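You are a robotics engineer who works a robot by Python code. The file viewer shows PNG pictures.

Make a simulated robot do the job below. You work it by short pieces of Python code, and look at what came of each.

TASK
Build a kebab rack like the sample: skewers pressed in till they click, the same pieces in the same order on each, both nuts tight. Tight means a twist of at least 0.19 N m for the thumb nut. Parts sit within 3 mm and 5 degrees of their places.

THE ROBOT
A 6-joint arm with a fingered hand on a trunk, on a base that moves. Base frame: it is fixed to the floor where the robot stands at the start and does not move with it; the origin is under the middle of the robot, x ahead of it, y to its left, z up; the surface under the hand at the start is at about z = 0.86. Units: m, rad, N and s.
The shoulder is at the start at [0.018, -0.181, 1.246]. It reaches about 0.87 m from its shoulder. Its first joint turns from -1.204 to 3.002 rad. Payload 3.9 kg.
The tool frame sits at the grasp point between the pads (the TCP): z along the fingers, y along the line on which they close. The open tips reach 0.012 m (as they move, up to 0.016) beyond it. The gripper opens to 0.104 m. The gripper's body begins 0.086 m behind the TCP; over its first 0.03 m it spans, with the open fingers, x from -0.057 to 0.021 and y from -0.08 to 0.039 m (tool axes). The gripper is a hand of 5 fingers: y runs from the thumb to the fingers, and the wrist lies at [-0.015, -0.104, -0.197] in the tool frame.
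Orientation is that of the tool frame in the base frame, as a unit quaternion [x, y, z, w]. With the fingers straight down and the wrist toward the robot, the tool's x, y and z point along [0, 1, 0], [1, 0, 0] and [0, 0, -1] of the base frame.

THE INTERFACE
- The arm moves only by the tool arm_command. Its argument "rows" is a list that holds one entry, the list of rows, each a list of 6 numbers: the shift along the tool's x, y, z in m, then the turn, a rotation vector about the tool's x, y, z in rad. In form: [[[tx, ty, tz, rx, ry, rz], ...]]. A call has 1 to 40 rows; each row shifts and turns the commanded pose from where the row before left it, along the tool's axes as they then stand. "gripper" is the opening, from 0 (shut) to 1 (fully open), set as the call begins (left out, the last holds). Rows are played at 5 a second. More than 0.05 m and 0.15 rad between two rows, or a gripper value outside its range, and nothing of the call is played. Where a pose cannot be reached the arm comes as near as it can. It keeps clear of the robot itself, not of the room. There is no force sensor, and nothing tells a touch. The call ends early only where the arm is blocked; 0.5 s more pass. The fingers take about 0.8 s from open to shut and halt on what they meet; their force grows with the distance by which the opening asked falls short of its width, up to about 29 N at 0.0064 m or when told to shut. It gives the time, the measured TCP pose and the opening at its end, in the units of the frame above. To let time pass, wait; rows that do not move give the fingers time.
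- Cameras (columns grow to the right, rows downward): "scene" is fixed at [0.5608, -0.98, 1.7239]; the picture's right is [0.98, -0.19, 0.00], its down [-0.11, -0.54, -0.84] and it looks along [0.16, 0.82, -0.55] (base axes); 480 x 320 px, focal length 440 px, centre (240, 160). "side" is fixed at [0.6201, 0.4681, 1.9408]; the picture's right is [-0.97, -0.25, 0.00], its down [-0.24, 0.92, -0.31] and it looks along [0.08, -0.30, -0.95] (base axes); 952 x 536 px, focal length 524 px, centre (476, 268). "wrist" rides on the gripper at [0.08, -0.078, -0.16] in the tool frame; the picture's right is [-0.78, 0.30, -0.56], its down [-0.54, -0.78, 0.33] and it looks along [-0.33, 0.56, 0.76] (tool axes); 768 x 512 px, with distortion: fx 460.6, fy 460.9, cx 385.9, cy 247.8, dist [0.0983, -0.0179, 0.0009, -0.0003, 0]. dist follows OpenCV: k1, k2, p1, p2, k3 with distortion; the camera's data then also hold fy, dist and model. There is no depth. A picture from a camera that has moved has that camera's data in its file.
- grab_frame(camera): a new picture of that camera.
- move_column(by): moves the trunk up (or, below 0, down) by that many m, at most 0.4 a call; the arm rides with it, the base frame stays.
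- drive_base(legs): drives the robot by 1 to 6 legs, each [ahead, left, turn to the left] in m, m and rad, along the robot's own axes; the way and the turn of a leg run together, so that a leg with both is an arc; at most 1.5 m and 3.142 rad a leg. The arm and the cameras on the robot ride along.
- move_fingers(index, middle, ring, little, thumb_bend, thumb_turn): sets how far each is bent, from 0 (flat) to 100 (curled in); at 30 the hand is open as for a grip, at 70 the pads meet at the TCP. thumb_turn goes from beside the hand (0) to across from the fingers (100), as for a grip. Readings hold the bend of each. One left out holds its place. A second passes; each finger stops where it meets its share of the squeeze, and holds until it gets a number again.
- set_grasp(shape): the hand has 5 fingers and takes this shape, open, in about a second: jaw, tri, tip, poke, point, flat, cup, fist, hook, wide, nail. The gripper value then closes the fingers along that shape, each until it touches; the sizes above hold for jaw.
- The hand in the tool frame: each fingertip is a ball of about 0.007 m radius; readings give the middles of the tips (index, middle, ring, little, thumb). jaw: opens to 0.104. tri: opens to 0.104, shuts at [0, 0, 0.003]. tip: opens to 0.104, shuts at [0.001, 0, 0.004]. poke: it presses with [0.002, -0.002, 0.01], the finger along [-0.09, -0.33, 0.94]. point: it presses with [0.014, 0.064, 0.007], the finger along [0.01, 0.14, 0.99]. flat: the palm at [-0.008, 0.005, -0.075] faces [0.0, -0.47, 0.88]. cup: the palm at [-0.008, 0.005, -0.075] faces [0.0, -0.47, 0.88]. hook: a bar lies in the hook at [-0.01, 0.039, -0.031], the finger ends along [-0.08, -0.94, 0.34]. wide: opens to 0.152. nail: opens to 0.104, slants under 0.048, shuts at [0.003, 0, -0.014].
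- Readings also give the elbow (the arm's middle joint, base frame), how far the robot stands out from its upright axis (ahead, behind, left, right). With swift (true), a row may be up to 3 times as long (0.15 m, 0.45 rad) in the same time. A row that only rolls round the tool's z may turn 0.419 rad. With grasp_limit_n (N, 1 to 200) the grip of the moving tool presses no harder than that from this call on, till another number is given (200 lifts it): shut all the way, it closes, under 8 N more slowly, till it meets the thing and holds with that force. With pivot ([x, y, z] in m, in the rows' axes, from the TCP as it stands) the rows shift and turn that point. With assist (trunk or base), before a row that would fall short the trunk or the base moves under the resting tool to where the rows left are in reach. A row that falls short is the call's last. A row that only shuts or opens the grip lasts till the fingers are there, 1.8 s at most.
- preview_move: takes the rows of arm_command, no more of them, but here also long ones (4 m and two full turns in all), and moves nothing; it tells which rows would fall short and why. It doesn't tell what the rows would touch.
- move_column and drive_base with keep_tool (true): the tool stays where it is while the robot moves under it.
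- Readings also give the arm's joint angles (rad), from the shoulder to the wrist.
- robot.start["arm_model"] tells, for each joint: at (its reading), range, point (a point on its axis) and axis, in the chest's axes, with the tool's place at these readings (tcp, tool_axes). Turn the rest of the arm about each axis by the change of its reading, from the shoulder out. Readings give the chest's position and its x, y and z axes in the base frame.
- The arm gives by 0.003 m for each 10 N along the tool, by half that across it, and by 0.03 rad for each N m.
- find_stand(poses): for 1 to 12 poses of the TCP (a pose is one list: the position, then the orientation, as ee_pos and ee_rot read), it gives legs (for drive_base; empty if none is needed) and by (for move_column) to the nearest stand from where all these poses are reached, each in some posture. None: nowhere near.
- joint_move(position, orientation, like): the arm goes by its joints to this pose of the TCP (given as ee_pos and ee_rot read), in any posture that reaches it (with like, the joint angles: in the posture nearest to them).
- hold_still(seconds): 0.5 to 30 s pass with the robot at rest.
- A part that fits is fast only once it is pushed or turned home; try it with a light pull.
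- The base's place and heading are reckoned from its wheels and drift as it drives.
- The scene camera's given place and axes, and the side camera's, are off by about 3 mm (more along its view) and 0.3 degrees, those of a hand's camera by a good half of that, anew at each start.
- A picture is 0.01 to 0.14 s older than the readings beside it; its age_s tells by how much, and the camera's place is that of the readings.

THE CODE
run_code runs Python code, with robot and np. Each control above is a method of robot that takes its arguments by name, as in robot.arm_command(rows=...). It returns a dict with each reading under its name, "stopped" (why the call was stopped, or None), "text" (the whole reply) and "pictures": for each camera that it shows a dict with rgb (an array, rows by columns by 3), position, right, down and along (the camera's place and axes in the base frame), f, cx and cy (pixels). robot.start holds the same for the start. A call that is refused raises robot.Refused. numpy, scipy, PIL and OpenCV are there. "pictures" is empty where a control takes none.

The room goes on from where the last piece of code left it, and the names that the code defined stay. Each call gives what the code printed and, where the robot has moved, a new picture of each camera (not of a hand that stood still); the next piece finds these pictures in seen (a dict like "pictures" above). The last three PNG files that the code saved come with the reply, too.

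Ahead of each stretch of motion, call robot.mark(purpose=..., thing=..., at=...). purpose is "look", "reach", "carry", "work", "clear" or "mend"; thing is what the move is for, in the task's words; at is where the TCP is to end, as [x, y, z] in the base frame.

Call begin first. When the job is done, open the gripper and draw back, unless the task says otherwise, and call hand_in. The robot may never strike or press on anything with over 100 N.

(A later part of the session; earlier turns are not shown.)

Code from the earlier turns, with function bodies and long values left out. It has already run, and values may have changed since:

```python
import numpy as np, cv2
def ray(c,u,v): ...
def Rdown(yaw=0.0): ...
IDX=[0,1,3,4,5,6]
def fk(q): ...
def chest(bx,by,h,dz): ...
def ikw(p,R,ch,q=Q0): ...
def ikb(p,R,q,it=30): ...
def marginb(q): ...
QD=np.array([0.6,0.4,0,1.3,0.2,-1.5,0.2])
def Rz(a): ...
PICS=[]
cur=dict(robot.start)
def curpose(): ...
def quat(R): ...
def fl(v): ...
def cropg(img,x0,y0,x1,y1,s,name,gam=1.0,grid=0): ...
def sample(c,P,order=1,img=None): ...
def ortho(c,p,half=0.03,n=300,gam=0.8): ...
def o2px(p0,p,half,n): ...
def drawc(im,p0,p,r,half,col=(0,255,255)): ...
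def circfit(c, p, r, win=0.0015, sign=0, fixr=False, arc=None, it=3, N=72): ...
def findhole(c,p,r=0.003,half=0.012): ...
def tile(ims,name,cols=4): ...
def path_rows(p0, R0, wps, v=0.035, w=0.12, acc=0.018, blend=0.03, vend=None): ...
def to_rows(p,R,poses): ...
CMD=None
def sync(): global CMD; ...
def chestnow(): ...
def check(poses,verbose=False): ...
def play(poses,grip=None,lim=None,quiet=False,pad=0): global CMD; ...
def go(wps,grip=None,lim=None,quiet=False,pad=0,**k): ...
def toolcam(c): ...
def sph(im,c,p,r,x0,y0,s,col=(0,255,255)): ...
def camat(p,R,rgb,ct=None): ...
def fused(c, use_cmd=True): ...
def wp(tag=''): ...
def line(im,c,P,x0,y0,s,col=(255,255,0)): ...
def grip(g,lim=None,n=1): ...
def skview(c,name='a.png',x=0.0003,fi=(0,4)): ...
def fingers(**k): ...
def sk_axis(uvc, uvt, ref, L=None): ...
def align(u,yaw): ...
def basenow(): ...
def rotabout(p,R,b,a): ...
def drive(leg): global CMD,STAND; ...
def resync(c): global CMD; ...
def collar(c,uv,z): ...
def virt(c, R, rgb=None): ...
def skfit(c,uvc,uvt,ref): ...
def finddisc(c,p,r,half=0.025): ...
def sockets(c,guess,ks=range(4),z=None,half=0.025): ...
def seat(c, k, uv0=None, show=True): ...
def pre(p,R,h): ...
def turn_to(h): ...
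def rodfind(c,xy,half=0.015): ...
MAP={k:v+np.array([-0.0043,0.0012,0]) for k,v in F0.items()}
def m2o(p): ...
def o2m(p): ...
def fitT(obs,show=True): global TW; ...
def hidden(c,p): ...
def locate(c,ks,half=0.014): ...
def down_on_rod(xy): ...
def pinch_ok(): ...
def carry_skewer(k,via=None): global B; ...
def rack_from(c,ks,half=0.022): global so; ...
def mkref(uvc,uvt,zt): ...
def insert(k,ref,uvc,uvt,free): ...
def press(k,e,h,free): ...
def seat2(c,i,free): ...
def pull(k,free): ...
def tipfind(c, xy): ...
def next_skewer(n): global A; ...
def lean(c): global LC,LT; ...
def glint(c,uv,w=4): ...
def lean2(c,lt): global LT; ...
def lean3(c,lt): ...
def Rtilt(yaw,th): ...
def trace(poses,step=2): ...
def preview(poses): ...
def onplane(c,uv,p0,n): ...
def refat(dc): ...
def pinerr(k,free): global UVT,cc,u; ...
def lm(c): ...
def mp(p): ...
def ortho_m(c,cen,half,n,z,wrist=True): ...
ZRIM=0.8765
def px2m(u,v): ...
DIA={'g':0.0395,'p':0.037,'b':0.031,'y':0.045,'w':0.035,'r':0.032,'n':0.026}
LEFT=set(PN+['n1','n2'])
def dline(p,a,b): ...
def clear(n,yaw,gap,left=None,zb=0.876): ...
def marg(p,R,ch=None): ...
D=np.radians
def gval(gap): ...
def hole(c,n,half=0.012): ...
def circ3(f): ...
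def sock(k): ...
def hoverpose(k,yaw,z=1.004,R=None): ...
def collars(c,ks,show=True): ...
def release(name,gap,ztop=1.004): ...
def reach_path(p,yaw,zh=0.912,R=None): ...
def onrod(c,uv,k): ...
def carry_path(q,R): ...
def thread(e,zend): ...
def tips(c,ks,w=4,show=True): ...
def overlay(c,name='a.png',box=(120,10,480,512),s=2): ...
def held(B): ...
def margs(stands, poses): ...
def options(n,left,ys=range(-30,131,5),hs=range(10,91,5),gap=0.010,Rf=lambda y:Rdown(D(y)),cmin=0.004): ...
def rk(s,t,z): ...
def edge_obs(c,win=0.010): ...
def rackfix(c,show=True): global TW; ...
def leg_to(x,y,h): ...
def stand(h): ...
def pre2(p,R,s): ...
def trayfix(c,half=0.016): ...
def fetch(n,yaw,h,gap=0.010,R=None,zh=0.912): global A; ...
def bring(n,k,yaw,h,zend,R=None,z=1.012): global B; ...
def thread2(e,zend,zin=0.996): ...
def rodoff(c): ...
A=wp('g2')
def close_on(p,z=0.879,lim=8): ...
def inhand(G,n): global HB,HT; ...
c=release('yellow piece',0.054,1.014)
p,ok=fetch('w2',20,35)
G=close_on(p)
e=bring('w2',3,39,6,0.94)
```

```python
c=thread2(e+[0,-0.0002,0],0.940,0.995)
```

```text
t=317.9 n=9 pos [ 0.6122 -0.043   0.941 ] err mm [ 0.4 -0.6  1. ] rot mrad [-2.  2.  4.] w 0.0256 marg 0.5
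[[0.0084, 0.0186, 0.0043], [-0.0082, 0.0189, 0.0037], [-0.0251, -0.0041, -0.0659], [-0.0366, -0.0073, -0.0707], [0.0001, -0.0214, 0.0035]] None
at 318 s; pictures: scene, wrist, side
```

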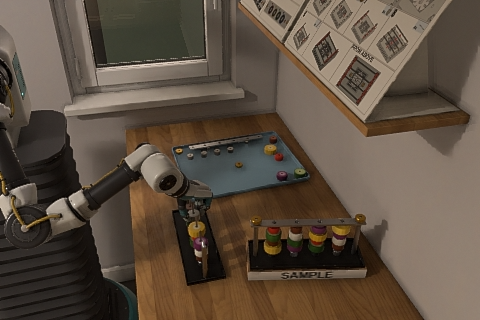

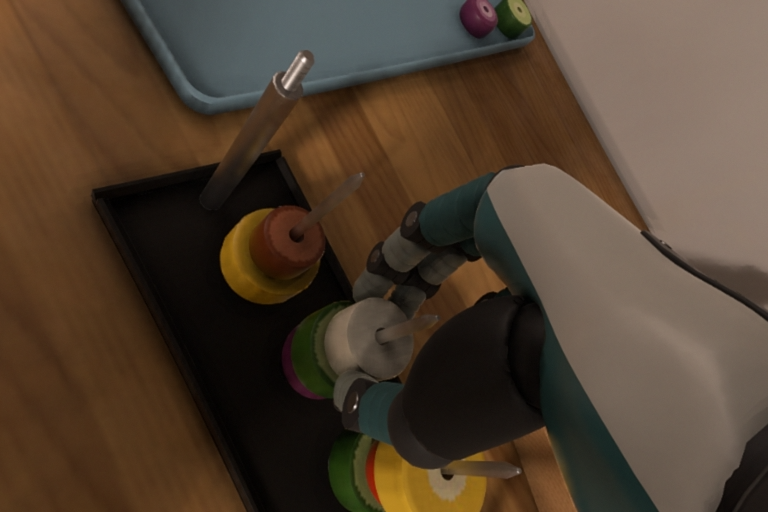

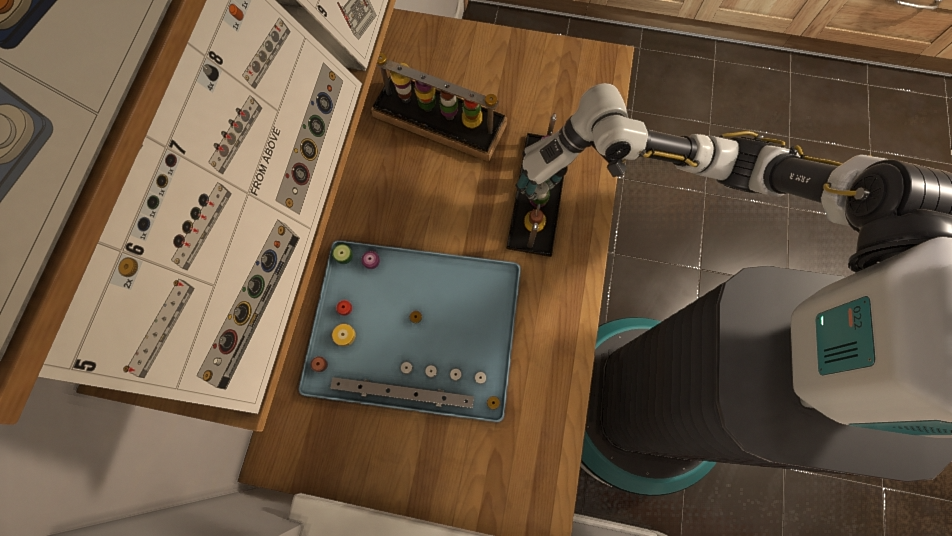

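```python
c=release('white piece',0.045,1.014); cropg(c['rgb'],180,200,480,500,2,'a.png',0.7,20); rackfix(c)
options('y3',LEFT,ys=range(0,60,10)); options('r1',LEFT,ys=range(0,60,10)); options('p1',LEFT,ys=range(-40,60,5),cmin=0.003)
p,ok=fetch('y3',20,55)
```

```text
t=320.7 n=7 pos [ 0.6126 -0.0429  1.0126] err mm [ 0.8 -0.5 -1.4] rot mrad [-2.  2.  4.] w 0.044 marg 0.49
rack TW [0.  1.5 3.9] inliers {'far': 19, 'near': 21, 'end1': 21} of 69
y3 y0:c21,h55..75,m0.37@65  y10:c22,h55..70,m0.38@65  y20:c21,h55..70,m0.36@65  y30:c19,h60..70,m0.32@65  y40:c15,h60..70,m0.27@65  y50:c13,h70..70,m0.22@70
r1 y0:c16,h60..70,m0.33@65  y10:c17,h55..70,m0.33@65  y20:c16,h60..65,m0.30@65  y30:c16,h60..65,m0.26@65  y40:c15,h-..-,m0.19@70  y50:c10,h-..-,m0.12@70
p1 y35:c4,h50..55,m0.28@55  y40:c6,h55..55,m0.25@55  y45:c5,h-..-,m0.21@60  y50:c3,h-..-,m0.18@60
t 323.4 base [0.1163 0.2317 0.968 ] pos [0.6464 0.4269 1.0131] err [ 1.7 -4.1 -0.9] rot [-5.  2. -0.]
TW [1.6 1.6 1. ] {'h0': [0.1, 0.0]}
margin 0.5159512923164136
t=327.2 n=14 pos [0.9323 0.3492 0.9118] err mm [-0.   0.7 -0.2] rot mrad [-2. -3.  1.] w 0.0522 marg 0.52
y3 hole [0.9265 0.3502 0.8839] vs map mm [-3.8  2.4] r 3.49 0.03
at 327 s; pictures: scene, wrist, side, a.png
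```

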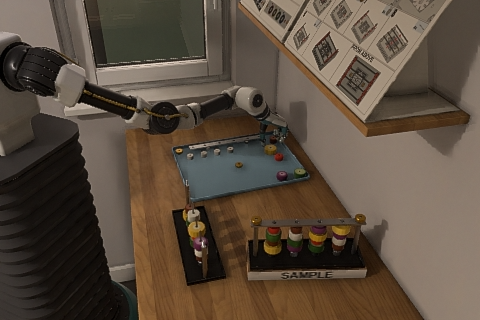

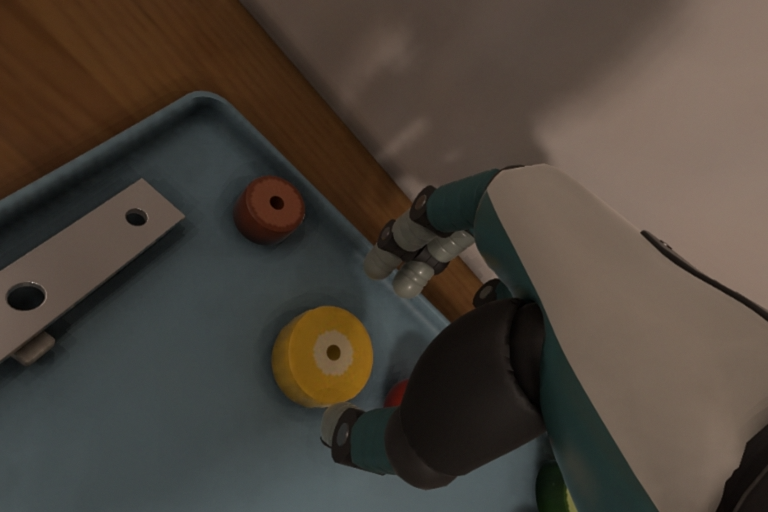

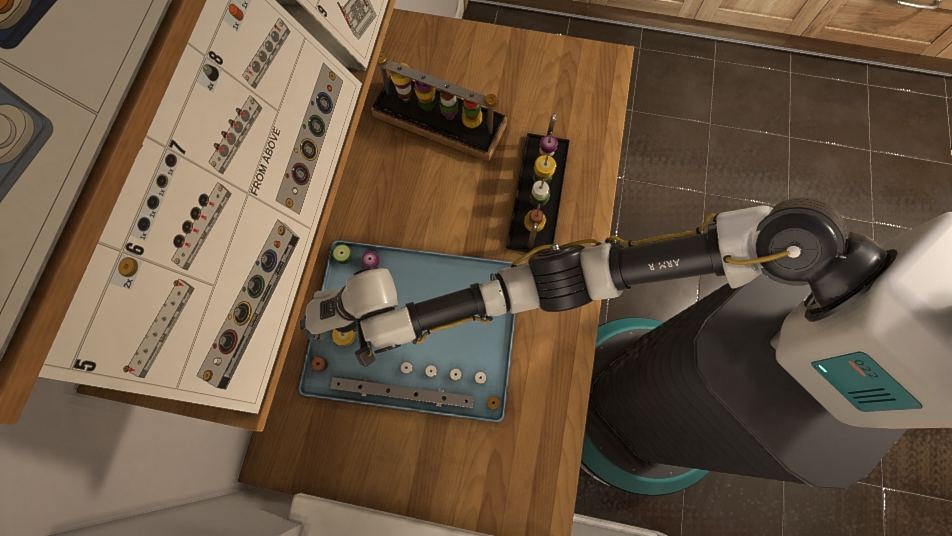

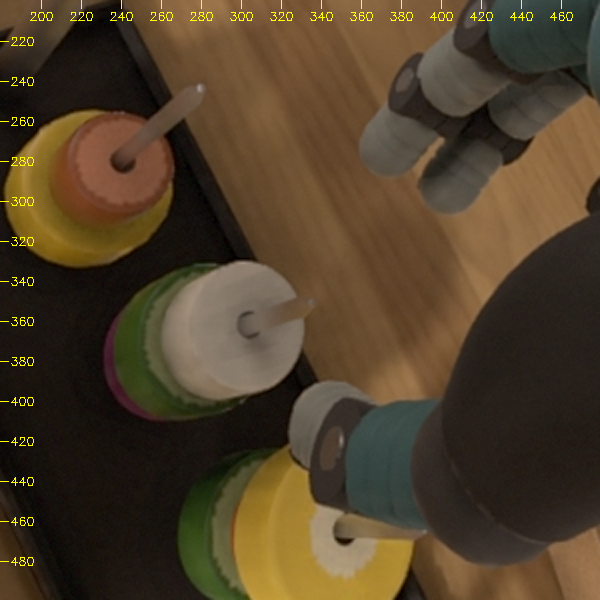

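```python
print('tops',onrod(c,(303.7,361),3),onrod(c,(240.3,279.3),4),onrod(c,(351.5,464),2))
trayfix(A); G=close_on(p); inhand(G,'y3')
e=bring('y3',1,46,3,0.961)
```

```text
tops 0.9460408010494955 0.9231861049985872 0.9435374399151022
TW [-2.1  0.8  4.4] {'b3': [-0.1, 0.3], 'h4': [0.5, -0.1], 'h5': [-0.5, -0.2]}
t=328.5 n=4 pos [0.9286 0.3507 0.8802] err mm [0.5 0.1 1.3] rot mrad [-1. -2.  1.] w 0.0522 marg 0.59
t 329.6 w 0.0372 [55.0, 56.0, 97.0, 98.0, 56.0, 100.0] [0.0094, 0.0254, 0.0043] [-0.0092, 0.0257, 0.0041] [0.0002, -0.0274, 0.003] err [ 0.4 -0.2  1.1]
in tool [ 0.0007 -0.0016 -0.0043] -> [ 0.0007 -0.0016 -0.0043] r 3.48 0.02 fingers [-0.0003 -0.0001] 0.0203 bottom 0.0144
t=333.9 n=15 pos [0.7289 0.3924 1.0115] err mm [ 0.7  0.7 -0.5] rot mrad [-4.  6.  2.] w 0.0362 marg 0.54
t 336.5 base [0.1169 0.2282 0.052 ] pos [ 0.6148 -0.1608  1.0129] err [-2.4 -2.2  0.9] rot [-4.  1. -7.]
rack TW [0.3 0.6 5.4] inliers {'far': 24, 'near': 50, 'end1': 22} of 99
tip 2 [298.2 225.1] [ 0.2  -0.56]
tip 3 [256.8 121.7] [ 0.3 -0.4]
tip 4 [215.3  20.2] [ 0.32 -0.23]
hole [ 0.6148 -0.1621  1.017 ] shift in hand mm [-0.89 -0.26  0.  ] 3.49 0.03
err mm [3.2621 6.918 ] [0.008, 0.0252, 0.0045] [0.0002, -0.0274, 0.003]
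at 337 s; pictures: scene, wrist, side
```

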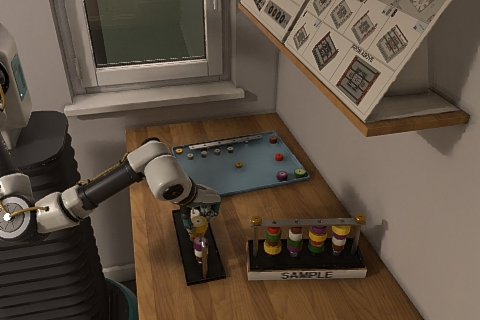

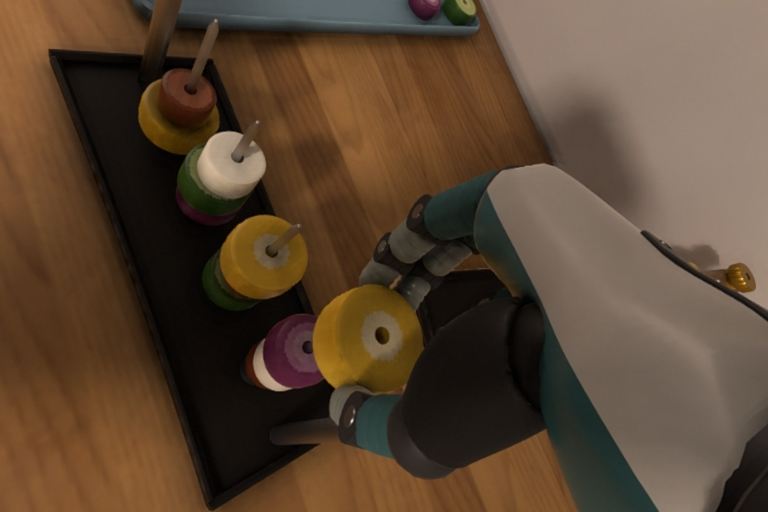

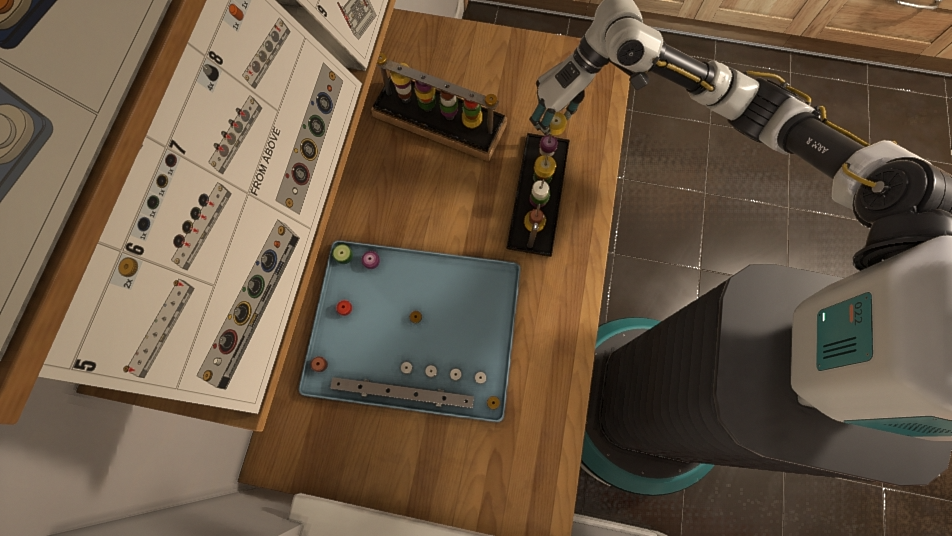

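```python
c=thread2(e+[0.0002,-0.0006,0],0.9615,0.996)
```

```text
t=338.6 n=8 pos [ 0.6202 -0.1539  0.9618] err mm [0.9 0.4 0.3] rot mrad [-2.  2.  3.] w 0.0371 marg 0.53
[[0.008, 0.0252, 0.0045], [-0.0093, 0.0244, 0.0043], [-0.025, -0.0035, -0.0646], [-0.037, -0.0065, -0.0709], [0.0002, -0.0274, 0.003]] None
at 339 s; pictures: scene, wrist, side
```

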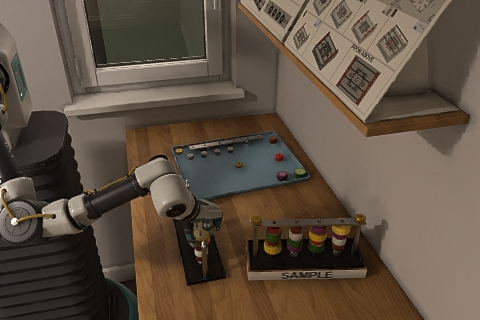

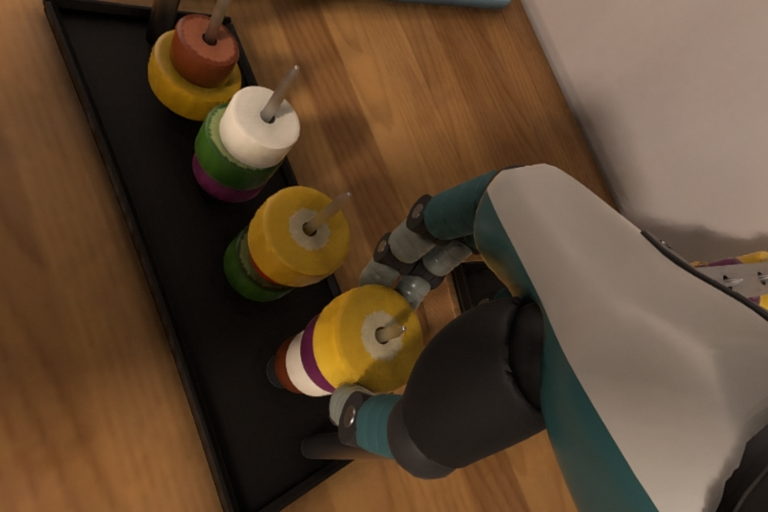

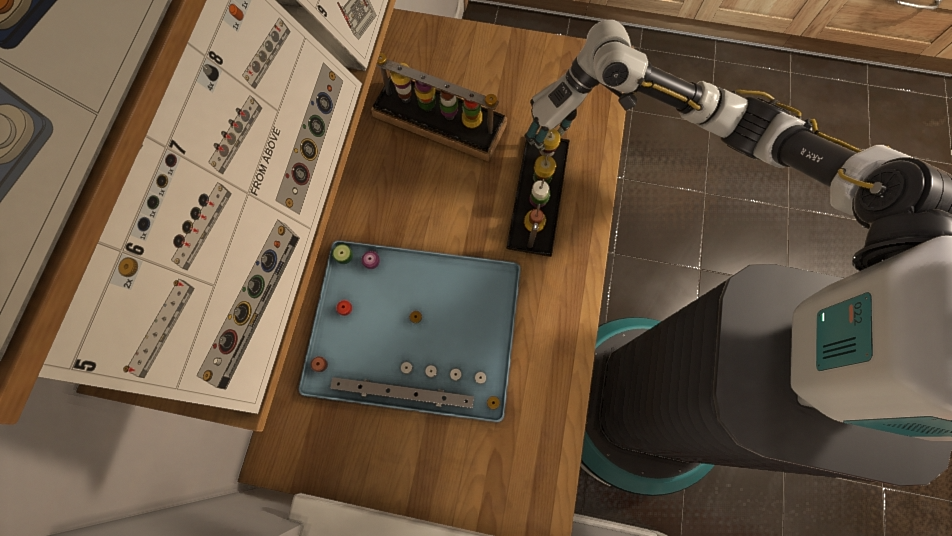

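```python
c=release('yellow piece',0.054,1.014); cropg(c['rgb'],180,200,480,500,2,'a.png',0.7,20); rackfix(c)
p,ok=fetch('p1',40,53,gap=0.009)
```

```text
t=341.0 n=6 pos [ 0.6189 -0.1543  1.013 ] err mm [-0.4  0.  -1. ] rot mrad [-3. -0.  3.] w 0.0534 marg 0.52
rack TW [-0.5 -0.3  6.7] inliers {'far': 22, 'near': 45, 'end1': 21} of 96
t 343.6 base [0.1177 0.2287 0.924 ] pos [0.7325 0.369  1.0121] err [-1.3  1.7 -1.9] rot [-4. -1.  8.]
TW [ 1.9 -0.4  6.8] {'h0': [0.7, -0.2], 'h1': [-0.2, 0.1], 'h2': [-0.2, 0.1]}
margin 0.5399619847415491
t=346.5 n=12 pos [0.9303 0.182  0.9142] err mm [ 0.6 -1.6  2.2] rot mrad [ 2. -5.  4.] w 0.0448 marg 0.54
p1 hole [0.9265 0.1844 0.884 ] vs map mm [-1.4  2.2] r 3.45 0.02
at 347 s; pictures: scene, wrist, side, a.png
```

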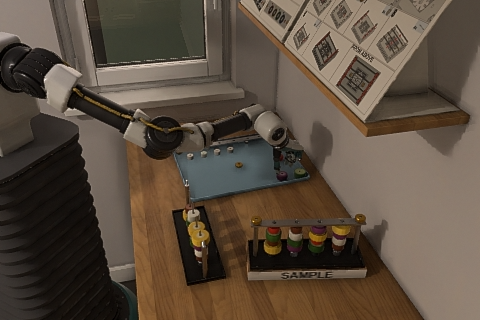

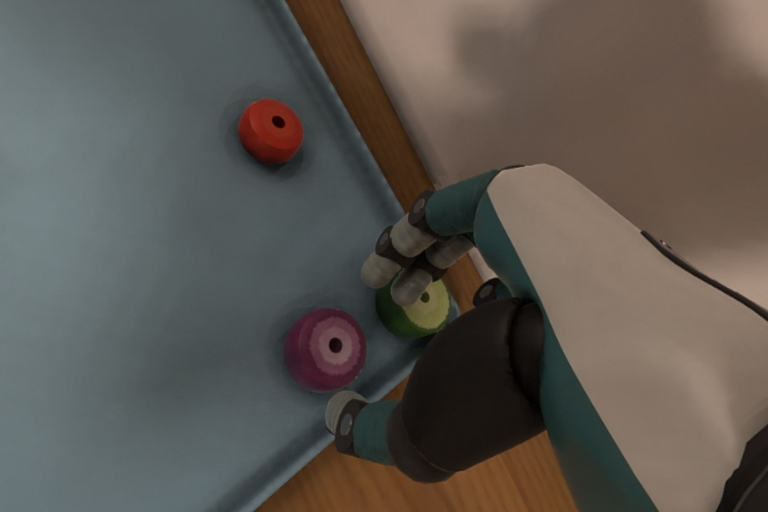

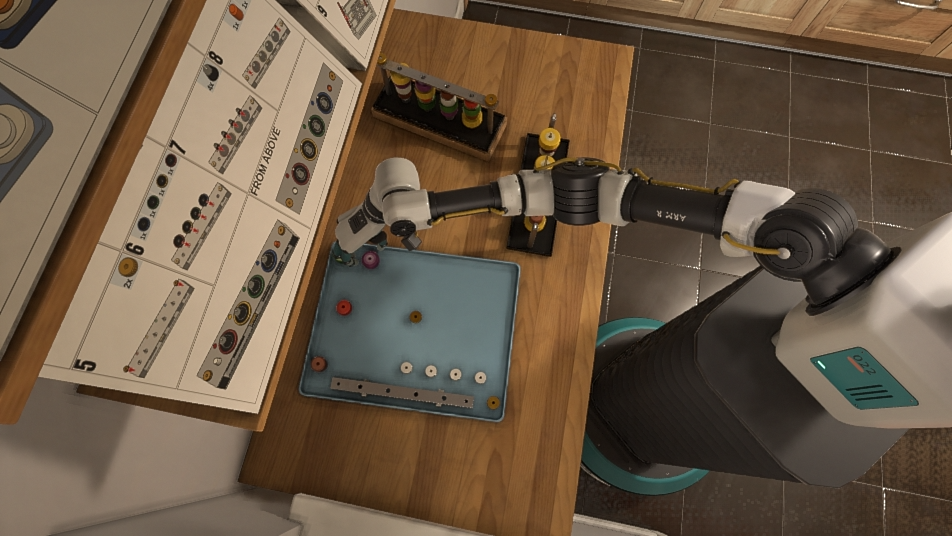

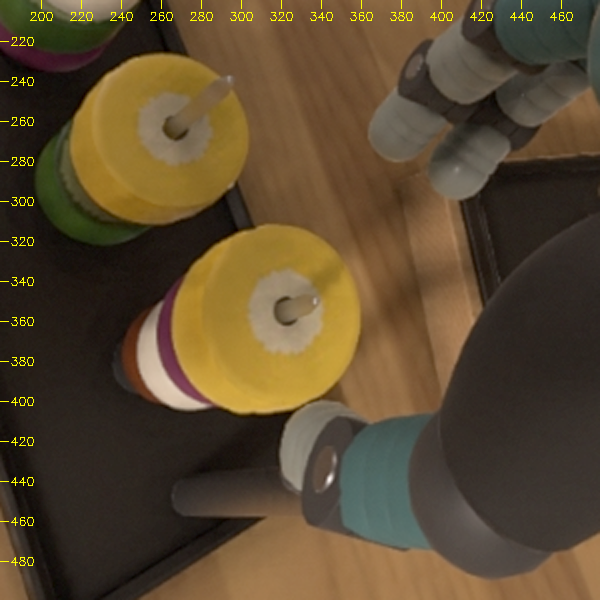

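```python
print('tops',onrod(c,(322.5,355),1),onrod(c,(267.5,263),2))
print(cur['elbow'],cur['joint angles'])
def elbow_at(p,R):
    ch=chestnow(); q,ok=ikw(p,R,ch,np.array(cur['joint angles'])); pts=ch[0]+fk(q)[2]@ch[1].T; return ok,np.round(pts[2:5],3)
print(elbow_at(*CMD)); ok_,pts=elbow_at(np.r_[p[:2],0.878]-CMD[1]@np.array([0,-0.0022,0]),CMD[1]); print(ok_,pts)
assert ok_ and pts[:,2].min()>1.065
trayfix(A); G=close_on(p,0.8783); inhand(G,'p1'); print(cur['elbow'])
```

```text
tops 0.9611774712529304 0.9408786241887852
[0.5452, 0.0535, 1.14] [0.422, 0.935, 0.0, 0.955, 1.018, -0.962, -0.326]
(True, array([[0.548, 0.061, 1.141],
       [0.646, 0.08 , 1.121],
       [0.859, 0.105, 1.109]]))
True [[0.549 0.082 1.136]
 [0.645 0.095 1.106]
 [0.858 0.107 1.075]]
TW [-0.2 -0.4  8.9] {'r1': [-0.1, 0.0]}
t=348.6 n=4 pos [0.9279 0.1855 0.8782] err mm [ 0.2 -1.2  0.4] rot mrad [ 0. -4.  4.] w 0.0448 marg 0.73
t 349.8 w 0.0321 [58.0, 58.0, 96.0, 98.0, 57.0, 100.0] [0.0083, 0.0234, 0.0041] [-0.009, 0.0226, 0.0044] [-0.0001, -0.0246, 0.0024] err [ 0.3 -1.2  0.4]
in tool [ 0.0002 -0.0023 -0.0062] -> [ 0.0003 -0.0025 -0.0065] r 3.48 0.03 fingers [ 0.0007 -0.    ] 0.0176 bottom 0.0127
[0.5454, 0.072, 1.1327]
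at 350 s; pictures: scene, wrist, side
```

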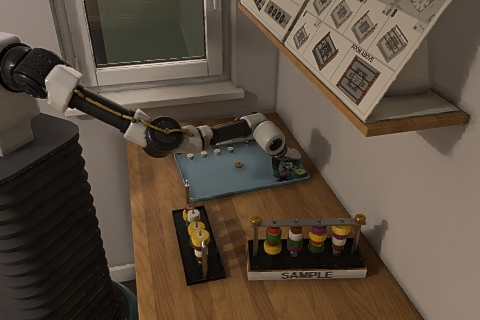

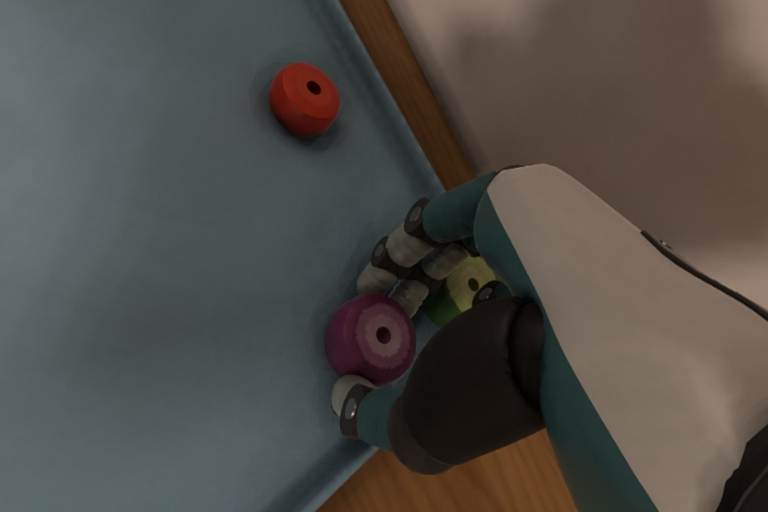

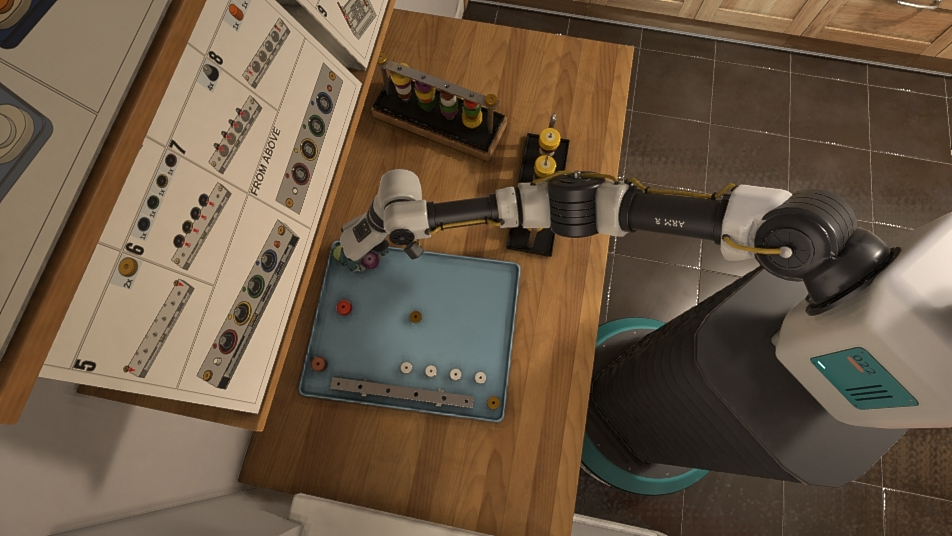

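```python
def armclear(poses):
    q=np.array(cur['joint angles']); ch=chestnow(); best=9
    T=np.array([np.r_[m2o(rk(s_,0,0))[:2],0.986] for s_ in np.linspace(-0.128,0.128,9)])
    for p_,R_ in poses:
        q,ok=ikw(p_,R_,ch,q); pts=ch[0]+fk(q)[2]@ch[1].T
        for a,b in ((pts[1],pts[2]),(pts[2],pts[4])):
            for t in np.linspace(0,1,8): best=min(best,np.linalg.norm(T-(a+(b-a)*t),axis=1).min())
    return best
q,R=hoverpose(2,39,1.012); s=stand(D(4)); p_,R_=pre2(q,R,s)
ac=armclear(path_rows(*CMD,[(CMD[0]+[0,0,0.055],CMD[1]),(p_,R_)],v=0.04,acc=0.012,blend=0.045)); print('arm axis to post tops',ac); assert ac>0.09
e=bring('p1',2,39,4,0.958)
```

```text
arm axis to post tops 0.1412170928764111
t=353.3 n=12 pos [0.6903 0.3896 1.0135] err mm [-1.2 -0.4  1.5] rot mrad [ 0. -0. -2.] w 0.0311 marg 0.56
t 355.8 base [0.1146 0.2295 0.069 ] pos [ 0.6164 -0.097   1.0133] err [ 2.8 -0.5  1.3] rot [ 1. -3.  0.]
rack TW [-0.1  0.5 10.1] inliers {'far': 20, 'near': 36, 'end1': 23} of 87
tip 1 [393.7 458.6] [-0.06 -0.34]
tip 3 [281.9 240.5] [ 0.17 -0.2 ]
tip 4 [225.5 135.9] [-0.08 -0.35]
hole [ 0.6145 -0.0986  1.0198] shift in hand mm [-0.3  -0.12 -0.  ] 3.49 0.03
err mm [0.8136 1.7596] [0.0086, 0.0219, 0.0038] [-0.0001, -0.0246, 0.0024]
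at 356 s; pictures: scene, wrist, side
```

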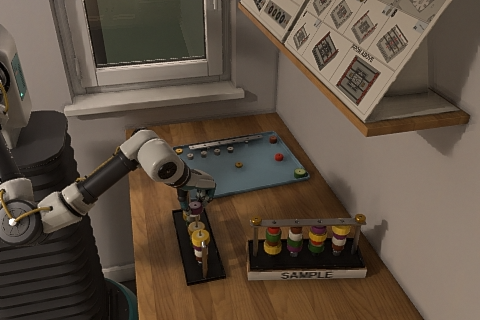

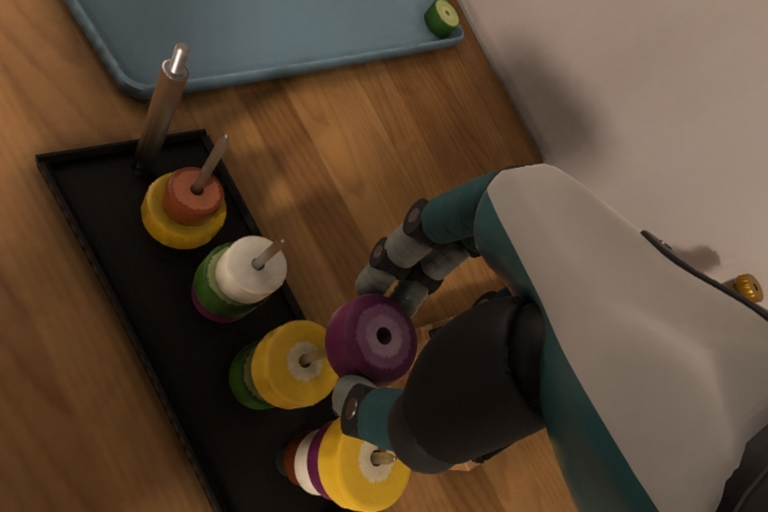

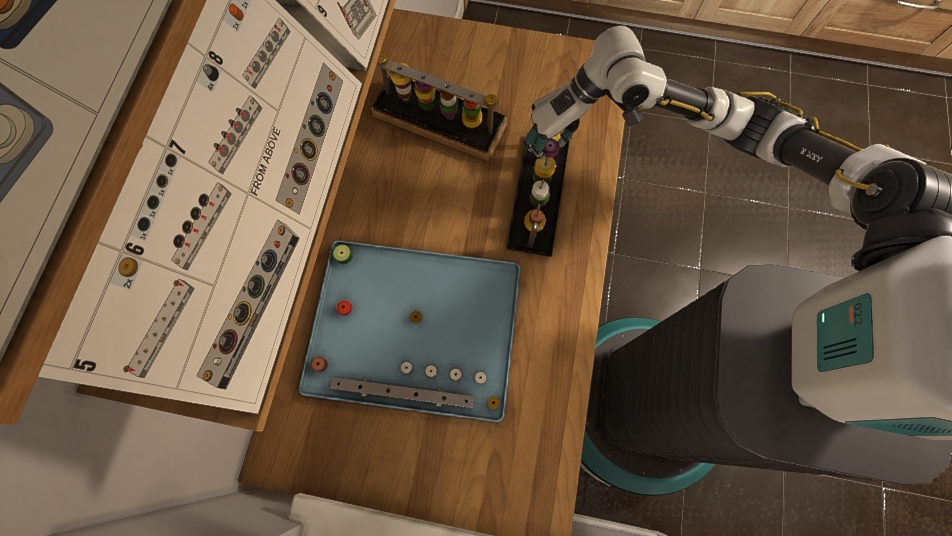

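```python
c=thread2(e+[0,-0.0003,0],0.958,0.994)
# the window sill, from stored pictures
for i,uv in [(65,(547,85)),(66,(590,44)),(68,(547,148))]: print(i,ray(fused(PICS[i][1]),*uv))
ims=[cropg(PICS[i][1]['rgb'],380,0,660,200,2,None,0.8,20) for i in (65,66,68)]; tile(ims,'a.png',3)
```

```text
t=357.5 n=7 pos [ 0.6178 -0.0945  0.9602] err mm [0.4 1.  2.2] rot mrad [-1.  0.  4.] w 0.032 marg 0.58
[[0.0087, 0.0214, 0.0027], [-0.0092, 0.0223, 0.004], [-0.0251, -0.0042, -0.0657], [-0.0372, -0.0054, -0.0709], [-0.0001, -0.0246, 0.0024]] None
65 (array([0.5255, 0.3255, 1.1713]), array([ 0.6867,  0.5991, -0.4118]))
66 (array([0.5326, 0.3234, 1.1204]), array([ 0.7025,  0.6317, -0.3278]))
68 (array([0.5257, 0.3609, 1.1573]), array([ 0.7382,  0.562 , -0.3732]))
at 357 s; pictures: scene, wrist, side, a.png
```

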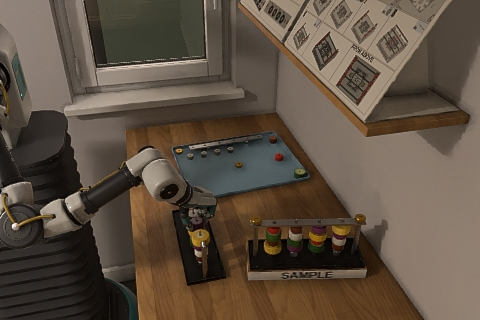

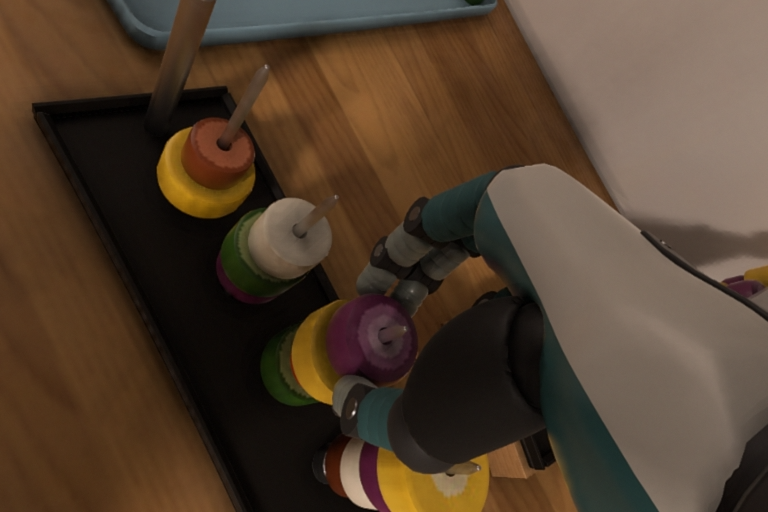

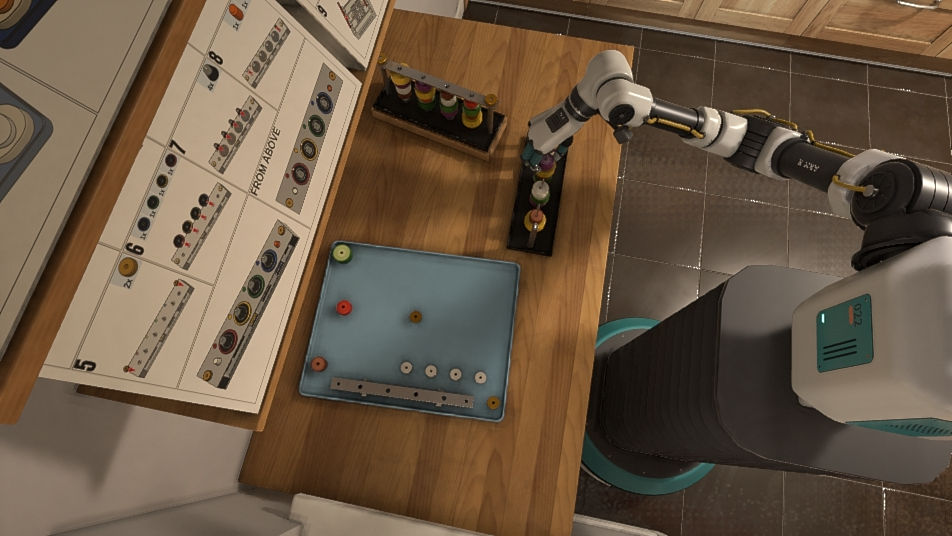

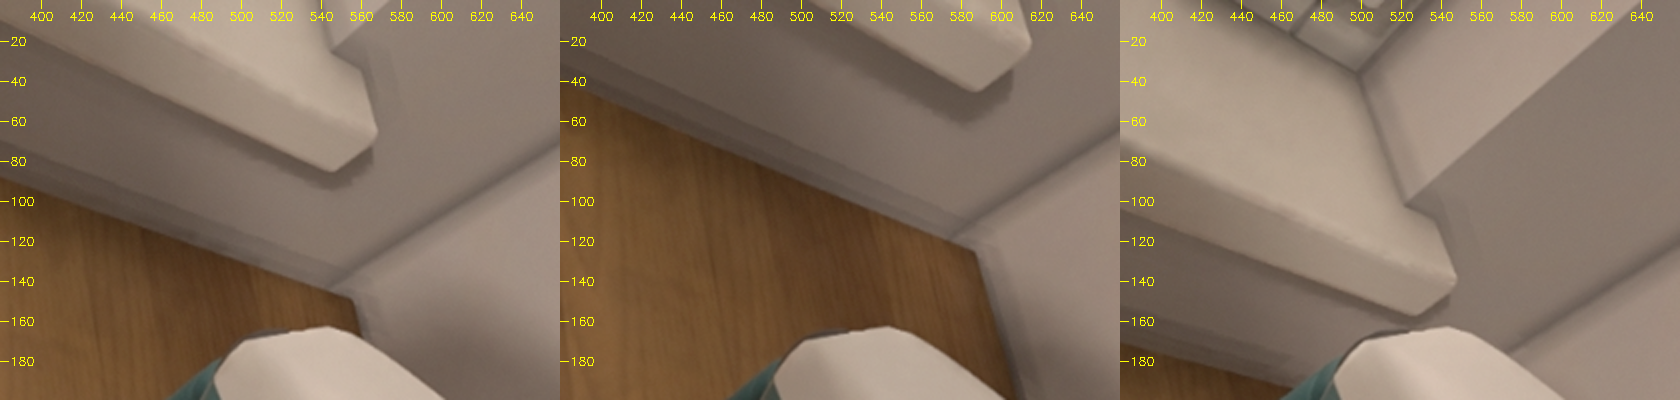

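```python
def jq(st,p,R):
    c_,A_=chest(*st); c_=c_+Rz(st[2])@np.array([-0.007,0,0.002]); q,ok,sv=ikb((A_.T@(p-c_))[None],(A_.T@R)[None],QD[None].astype(float),25); return (np.round(q[0,IDX],2).tolist(),round(sv[0]*6,2)) if ok[0] else None
for h_ in (58,62,66,70):
    print(h_,'g1',jq((0.118,0.23,D(h_),0.06),np.array([0.974,0.177,0.888]),Rdown(D(7))),jq((0.118,0.23,D(h_),0.06),np.array([0.974,0.177,0.95]),Rdown(D(7))))
for h_ in (58,62,66,70,75):
    print(h_,'b3',jq((0.118,0.23,D(h_),0.06),np.array([0.940,0.412,0.886]),Rdown(D(7))),jq((0.118,0.23,D(h_),0.06),np.array([0.940,0.412,0.886]),Rdown(D(15))))
for st in [(-0.09,0.22,40),(-0.06,0.22,35),(-0.03,0.22,30),(-0.06,0.17,40),(-0.03,0.17,35),(0,0.17,30)]:
    print(st,np.round(margs([(st[0],st[1],D(st[2]),0.06)],[(np.r_[MAP[f'so{k}'][:2],z],Rdown(D(y))) for k,y in((4,36),(3,36)) for z in(0.94,1.014)]),2))
idx=[i for i,(t_,c_) in enumerate(PICS) if t_ in('y2','p1','y3')]; print(idx)
ims=[]
for i,n in [(idx[-3],'g1'),(idx[-1],'g1'),(idx[-2],'b3')]:
    c_=fused(PICS[i][1]); ph,rr,e_=findhole(c_,m2o(MAP[n]),0.0035,0.014); print(i,n,ph,rr,e_)
    im=ortho(c_,np.r_[ph[:2],ZRIM],0.045,540,0.6); drawc(im,np.r_[ph[:2],ZRIM],np.r_[ph[:2],ZRIM],DIA[n[0]]/2,0.045); ims.append(im)
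tile(ims,'a.png',3)
```

```text
58 g1 ([0.59, 0.86, 0.61, 0.53, -0.8, 0.29], np.float64(0.18)) ([0.46, 0.97, 0.89, 0.6, -0.97, 0.42], np.float64(0.27))
62 g1 ([0.37, 0.97, 0.74, 0.66, -0.79, 0.41], np.float64(0.21)) ([0.19, 1.12, 0.99, 0.77, -0.9, 0.57], np.float64(0.24))
66 g1 ([0.11, 1.08, 0.83, 0.81, -0.73, 0.55], np.float64(0.21)) ([-0.23, 1.33, 1.07, 1.02, -0.7, 0.79], np.float64(0.13))
70 g1 ([-0.2, 1.2, 0.9, 0.98, -0.61, 0.72], np.float64(0.18)) None
58 b3 None None
62 b3 None ([1.02, 0.57, 0.21, 0.08, -0.67, 0.38], np.float64(0.0))
66 b3 ([0.81, 0.64, 0.5, 0.07, -0.84, 0.64], np.float64(0.18)) ([0.77, 0.66, 0.55, 0.21, -0.83, 0.45], np.float64(0.2))
70 b3 ([0.64, 0.73, 0.66, 0.18, -0.91, 0.7], np.float64(0.26)) ([0.6, 0.76, 0.7, 0.31, -0.87, 0.53], np.float64(0.27))
75 b3 ([0.42, 0.86, 0.81, 0.33, -0.93, 0.81], np.float64(0.3)) ([0.38, 0.89, 0.84, 0.45, -0.88, 0.66], np.float64(0.3))
(-0.09, 0.22, 40) [[0. 0. 0. 0.]]
(-0.06, 0.22, 35) [[0.23 0.   0.02 0.  ]]
(-0.03, 0.22, 30) [[0.35 0.   0.21 0.  ]]
(-0.06, 0.17, 40) [[0. 0. 0. 0.]]
(-0.03, 0.17, 35) [[0.24 0.   0.   0.  ]]
(0, 0.17, 30) [[0.38 0.11 0.16 0.  ]]
[1, 74, 91, 138, 144]
91 g1 [0.989  0.1827 0.8823] 0.003488421484553857 0.06261806153474796
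144 g1 [0.9904 0.1872 0.8823] 0.0033877380744145955 0.09771988332328173
138 b3 [0.9551 0.4191 0.8835] 0.003483955053733999 0.01888689021191229
at 357 s; pictures: a.png
```

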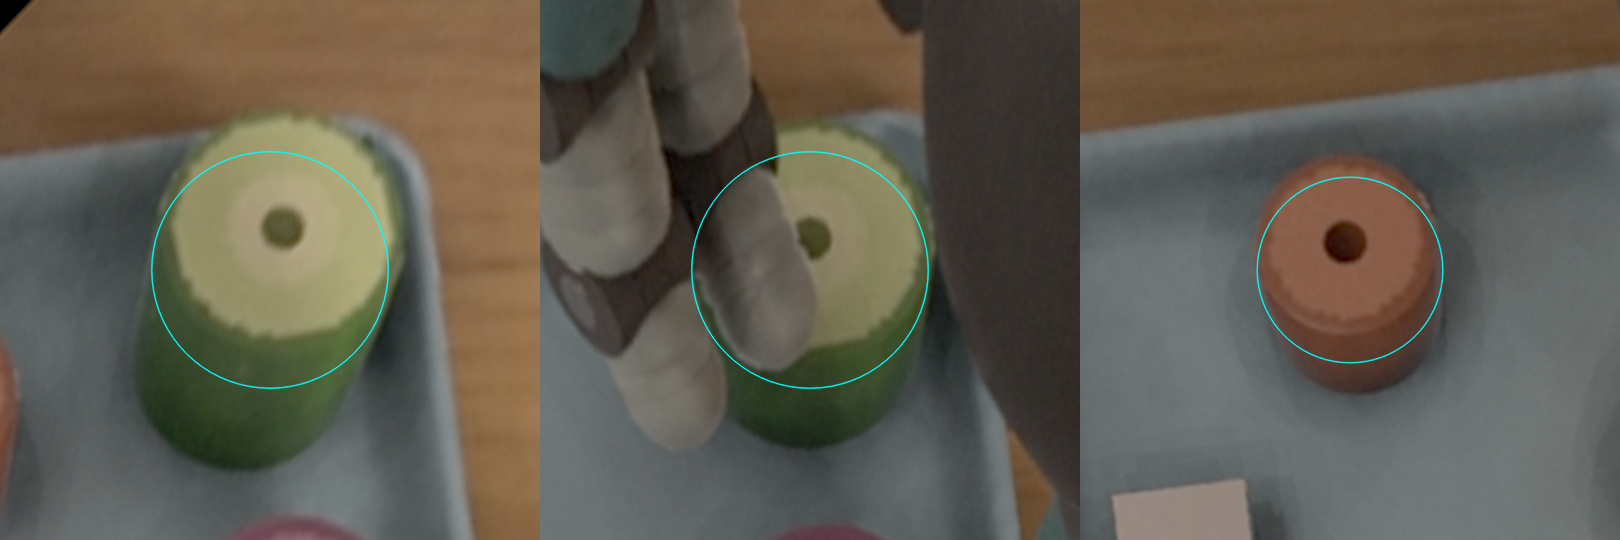

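```python
def arc_pts(b0,b1,p,n=12):
    d=(Rz(-b0[2])@np.r_[b1[0]-b0[0],b1[1]-b0[1],0])[:2]; th=b1[2]-b0[2]
    Vf=lambda t:np.eye(2) if abs(t)<1e-6 else np.array([[np.sin(t),-(1-np.cos(t))],[1-np.cos(t),np.sin(t)]])/t
    v=np.linalg.solve(Vf(th),d); pl=Rz(-b0[2])@(p-np.r_[b0[:2],0]); out=[];bs=[]
    for t in np.linspace(0,1,n):
        b=np.r_[b0[:2],0]+Rz(b0[2])@np.r_[Vf(th*t)@(v*t),0]; bs.append(b); out.append(b+Rz(b0[2]+th*t)@pl)
    return np.array(out),np.array(bs)
GR=[(x,y,D(h_),0.06) for x in np.arange(-0.24,0.125,0.04) for y in np.arange(0.03,0.26,0.04) for h_ in range(0,56,5)]
MG={k:margs(GR,[(np.r_[MAP[f'so{k}'][:2],z],Rdown(D(36))) for z in(0.94,1.014)]).min(1) for k in(3,4)}
for n,k,h0,p0 in [('g1',4,60,(0.97,0.177)),('b3',3,68,(0.945,0.412)),('r1',4,58,(0.947,0.29))]:
    b0=np.array([0.118,0.23,D(h0)]); res=[]
    for s_,m in zip(GR,MG[k]):
        if m<0.25: continue
        s_=np.array(s_[:3]); pl=Rz(b0[2]-s_[2])@np.r_[MAP[f'so{k}'][:2]-s_[:2],0]+np.r_[b0[:2],0]; P,bs=arc_pts(b0,s_,pl)
        L=np.linalg.norm(pl[:2]-p0)+np.linalg.norm(np.diff(P,axis=0),axis=1).sum(); tr=np.linalg.norm(s_[:2]-b0[:2])
        res.append((round(L+0.8*tr+0.25*abs(b0[2]-s_[2]),2),round(L,2),round(tr,2),np.round(s_[:2],2).tolist(),round(np.degrees(s_[2])),round(m,2),np.round(pl[:2],2).tolist(),round(bs[:,0].max(),3),round(bs[:,1].max(),3)))
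    res.sort(); print(n,'straight',np.linalg.norm(MAP[f'so{k}'][:2]-p0).round(2))
    for r_ in res[:5]+[r for r in res if r[2]<0.03][:1]: print('  ',r_)
```

```text
g1 straight 0.4
   (np.float64(0.83), np.float64(0.52), np.float64(0.34), [-0.2, 0.11], 50, np.float64(0.26), [0.93, 0.27], np.float64(0.118), np.float64(0.23))
   (np.float64(0.85), np.float64(0.53), np.float64(0.38), [-0.2, 0.03], 55, np.float64(0.27), [0.92, 0.28], np.float64(0.118), np.float64(0.23))
   (np.float64(0.85), np.float64(0.54), np.float64(0.28), [-0.16, 0.23], 40, np.float64(0.26), [0.91, 0.28], np.float64(0.118), np.float64(0.23))
   (np.float64(0.9), np.float64(0.57), np.float64(0.33), [-0.2, 0.15], 45, np.float64(0.26), [0.93, 0.3], np.float64(0.118), np.float64(0.23))
   (np.float64(0.9), np.float64(0.59), np.float64(0.28), [-0.16, 0.19], 40, np.float64(0.32), [0.9, 0.32], np.float64(0.118), np.float64(0.23))
   (np.float64(1.15), np.float64(0.93), np.float64(0.0), [0.12, 0.23], 10, np.float64(0.35), [0.6, 0.46], np.float64(0.12), np.float64(0.23))
b3 straight 0.57
   (np.float64(0.96), np.float64(0.58), np.float64(0.38), [-0.2, 0.03], 50, np.float64(0.3), [0.91, 0.41], np.float64(0.118), np.float64(0.23))
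   (np.float64(0.96), np.float64(0.6), np.float64(0.29), [-0.16, 0.15], 40, np.float64(0.3), [0.89, 0.42], np.float64(0.118), np.float64(0.23))
   (np.float64(0.97), np.float64(0.62), np.float64(0.32), [-0.16, 0.07], 45, np.float64(0.3), [0.87, 0.42], np.float64(0.118), np.float64(0.23))
   (np.float64(0.97), np.float64(0.63), np.float64(0.24), [-0.12, 0.19], 35, np.float64(0.3), [0.86, 0.43], np.float64(0.118), np.float64(0.23))
   (np.float64(0.98), np.float64(0.65), np.float64(0.27), [-0.12, 0.11], 40, np.float64(0.26), [0.83, 0.43], np.float64(0.118), np.float64(0.23))
   (np.float64(1.17), np.float64(0.91), np.float64(0.0), [0.12, 0.23], 10, np.float64(0.25), [0.61, 0.5], np.float64(0.12), np.float64(0.23))
r1 straight 0.44
   (np.float64(0.75), np.float64(0.44), np.float64(0.28), [-0.16, 0.23], 40, np.float64(0.26), [0.91, 0.26], np.float64(0.118), np.float64(0.23))
   (np.float64(0.76), np.float64(0.44), np.float64(0.33), [-0.2, 0.15], 45, np.float64(0.26), [0.93, 0.27], np.float64(0.118), np.float64(0.23))
   (np.float64(0.76), np.float64(0.44), np.float64(0.36), [-0.2, 0.07], 50, np.float64(0.32), [0.92, 0.28], np.float64(0.118), np.float64(0.23))
   (np.float64(0.76), np.float64(0.45), np.float64(0.34), [-0.2, 0.11], 50, np.float64(0.26), [0.93, 0.24], np.float64(0.118), np.float64(0.23))
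   (np.float64(0.76), np.float64(0.45), np.float64(0.38), [-0.2, 0.03], 55, np.float64(0.27), [0.92, 0.25], np.float64(0.118), np.float64(0.23))
   (np.float64(1.03), np.float64(0.82), np.float64(0.0), [0.12, 0.23], 10, np.float64(0.35), [0.61, 0.44], np.float64(0.12), np.float64(0.23))
at 357 s; pictures: none, as the robot has not moved
```

```python
s0=robot.start['pictures']['side']; im=(255*(s0['rgb']/255.)**0.7).astype(np.uint8).copy()
th=np.linspace(0,2*np.pi,60)
for z in (0,0.4,0.8): line(im,s0,np.c_[-0.15+0.30*np.cos(th),0.20+0.30*np.sin(th),np.full(60,z)],0,0,1)
s1=robot.start['pictures']['scene']; tile([im,cv2.resize((255*(s1['rgb']/255.)**0.6).astype(np.uint8),(804,536))],'a.png',2)
for st in [(-0.15,0.20,38),(-0.15,0.18,38),(-0.16,0.17,39),(-0.15,0.20,36)]:
    print(st,np.round(margs([(st[0],st[1],D(st[2]),0.06)],[(np.r_[MAP[f'so{k}'][:2],z],Rdown(D(y))) for k,y in((4,34),(3,36)) for z in(0.94,1.014)]),2))
```

```text
(-0.15, 0.2, 38) [[0.37 0.34 0.28 0.26]]
(-0.15, 0.18, 38) [[0.4  0.37 0.31 0.29]]
(-0.16, 0.17, 39) [[0.38 0.37 0.29 0.29]]
(-0.15, 0.2, 36) [[0.38 0.37 0.28 0.29]]
at 357 s; pictures: a.png
```

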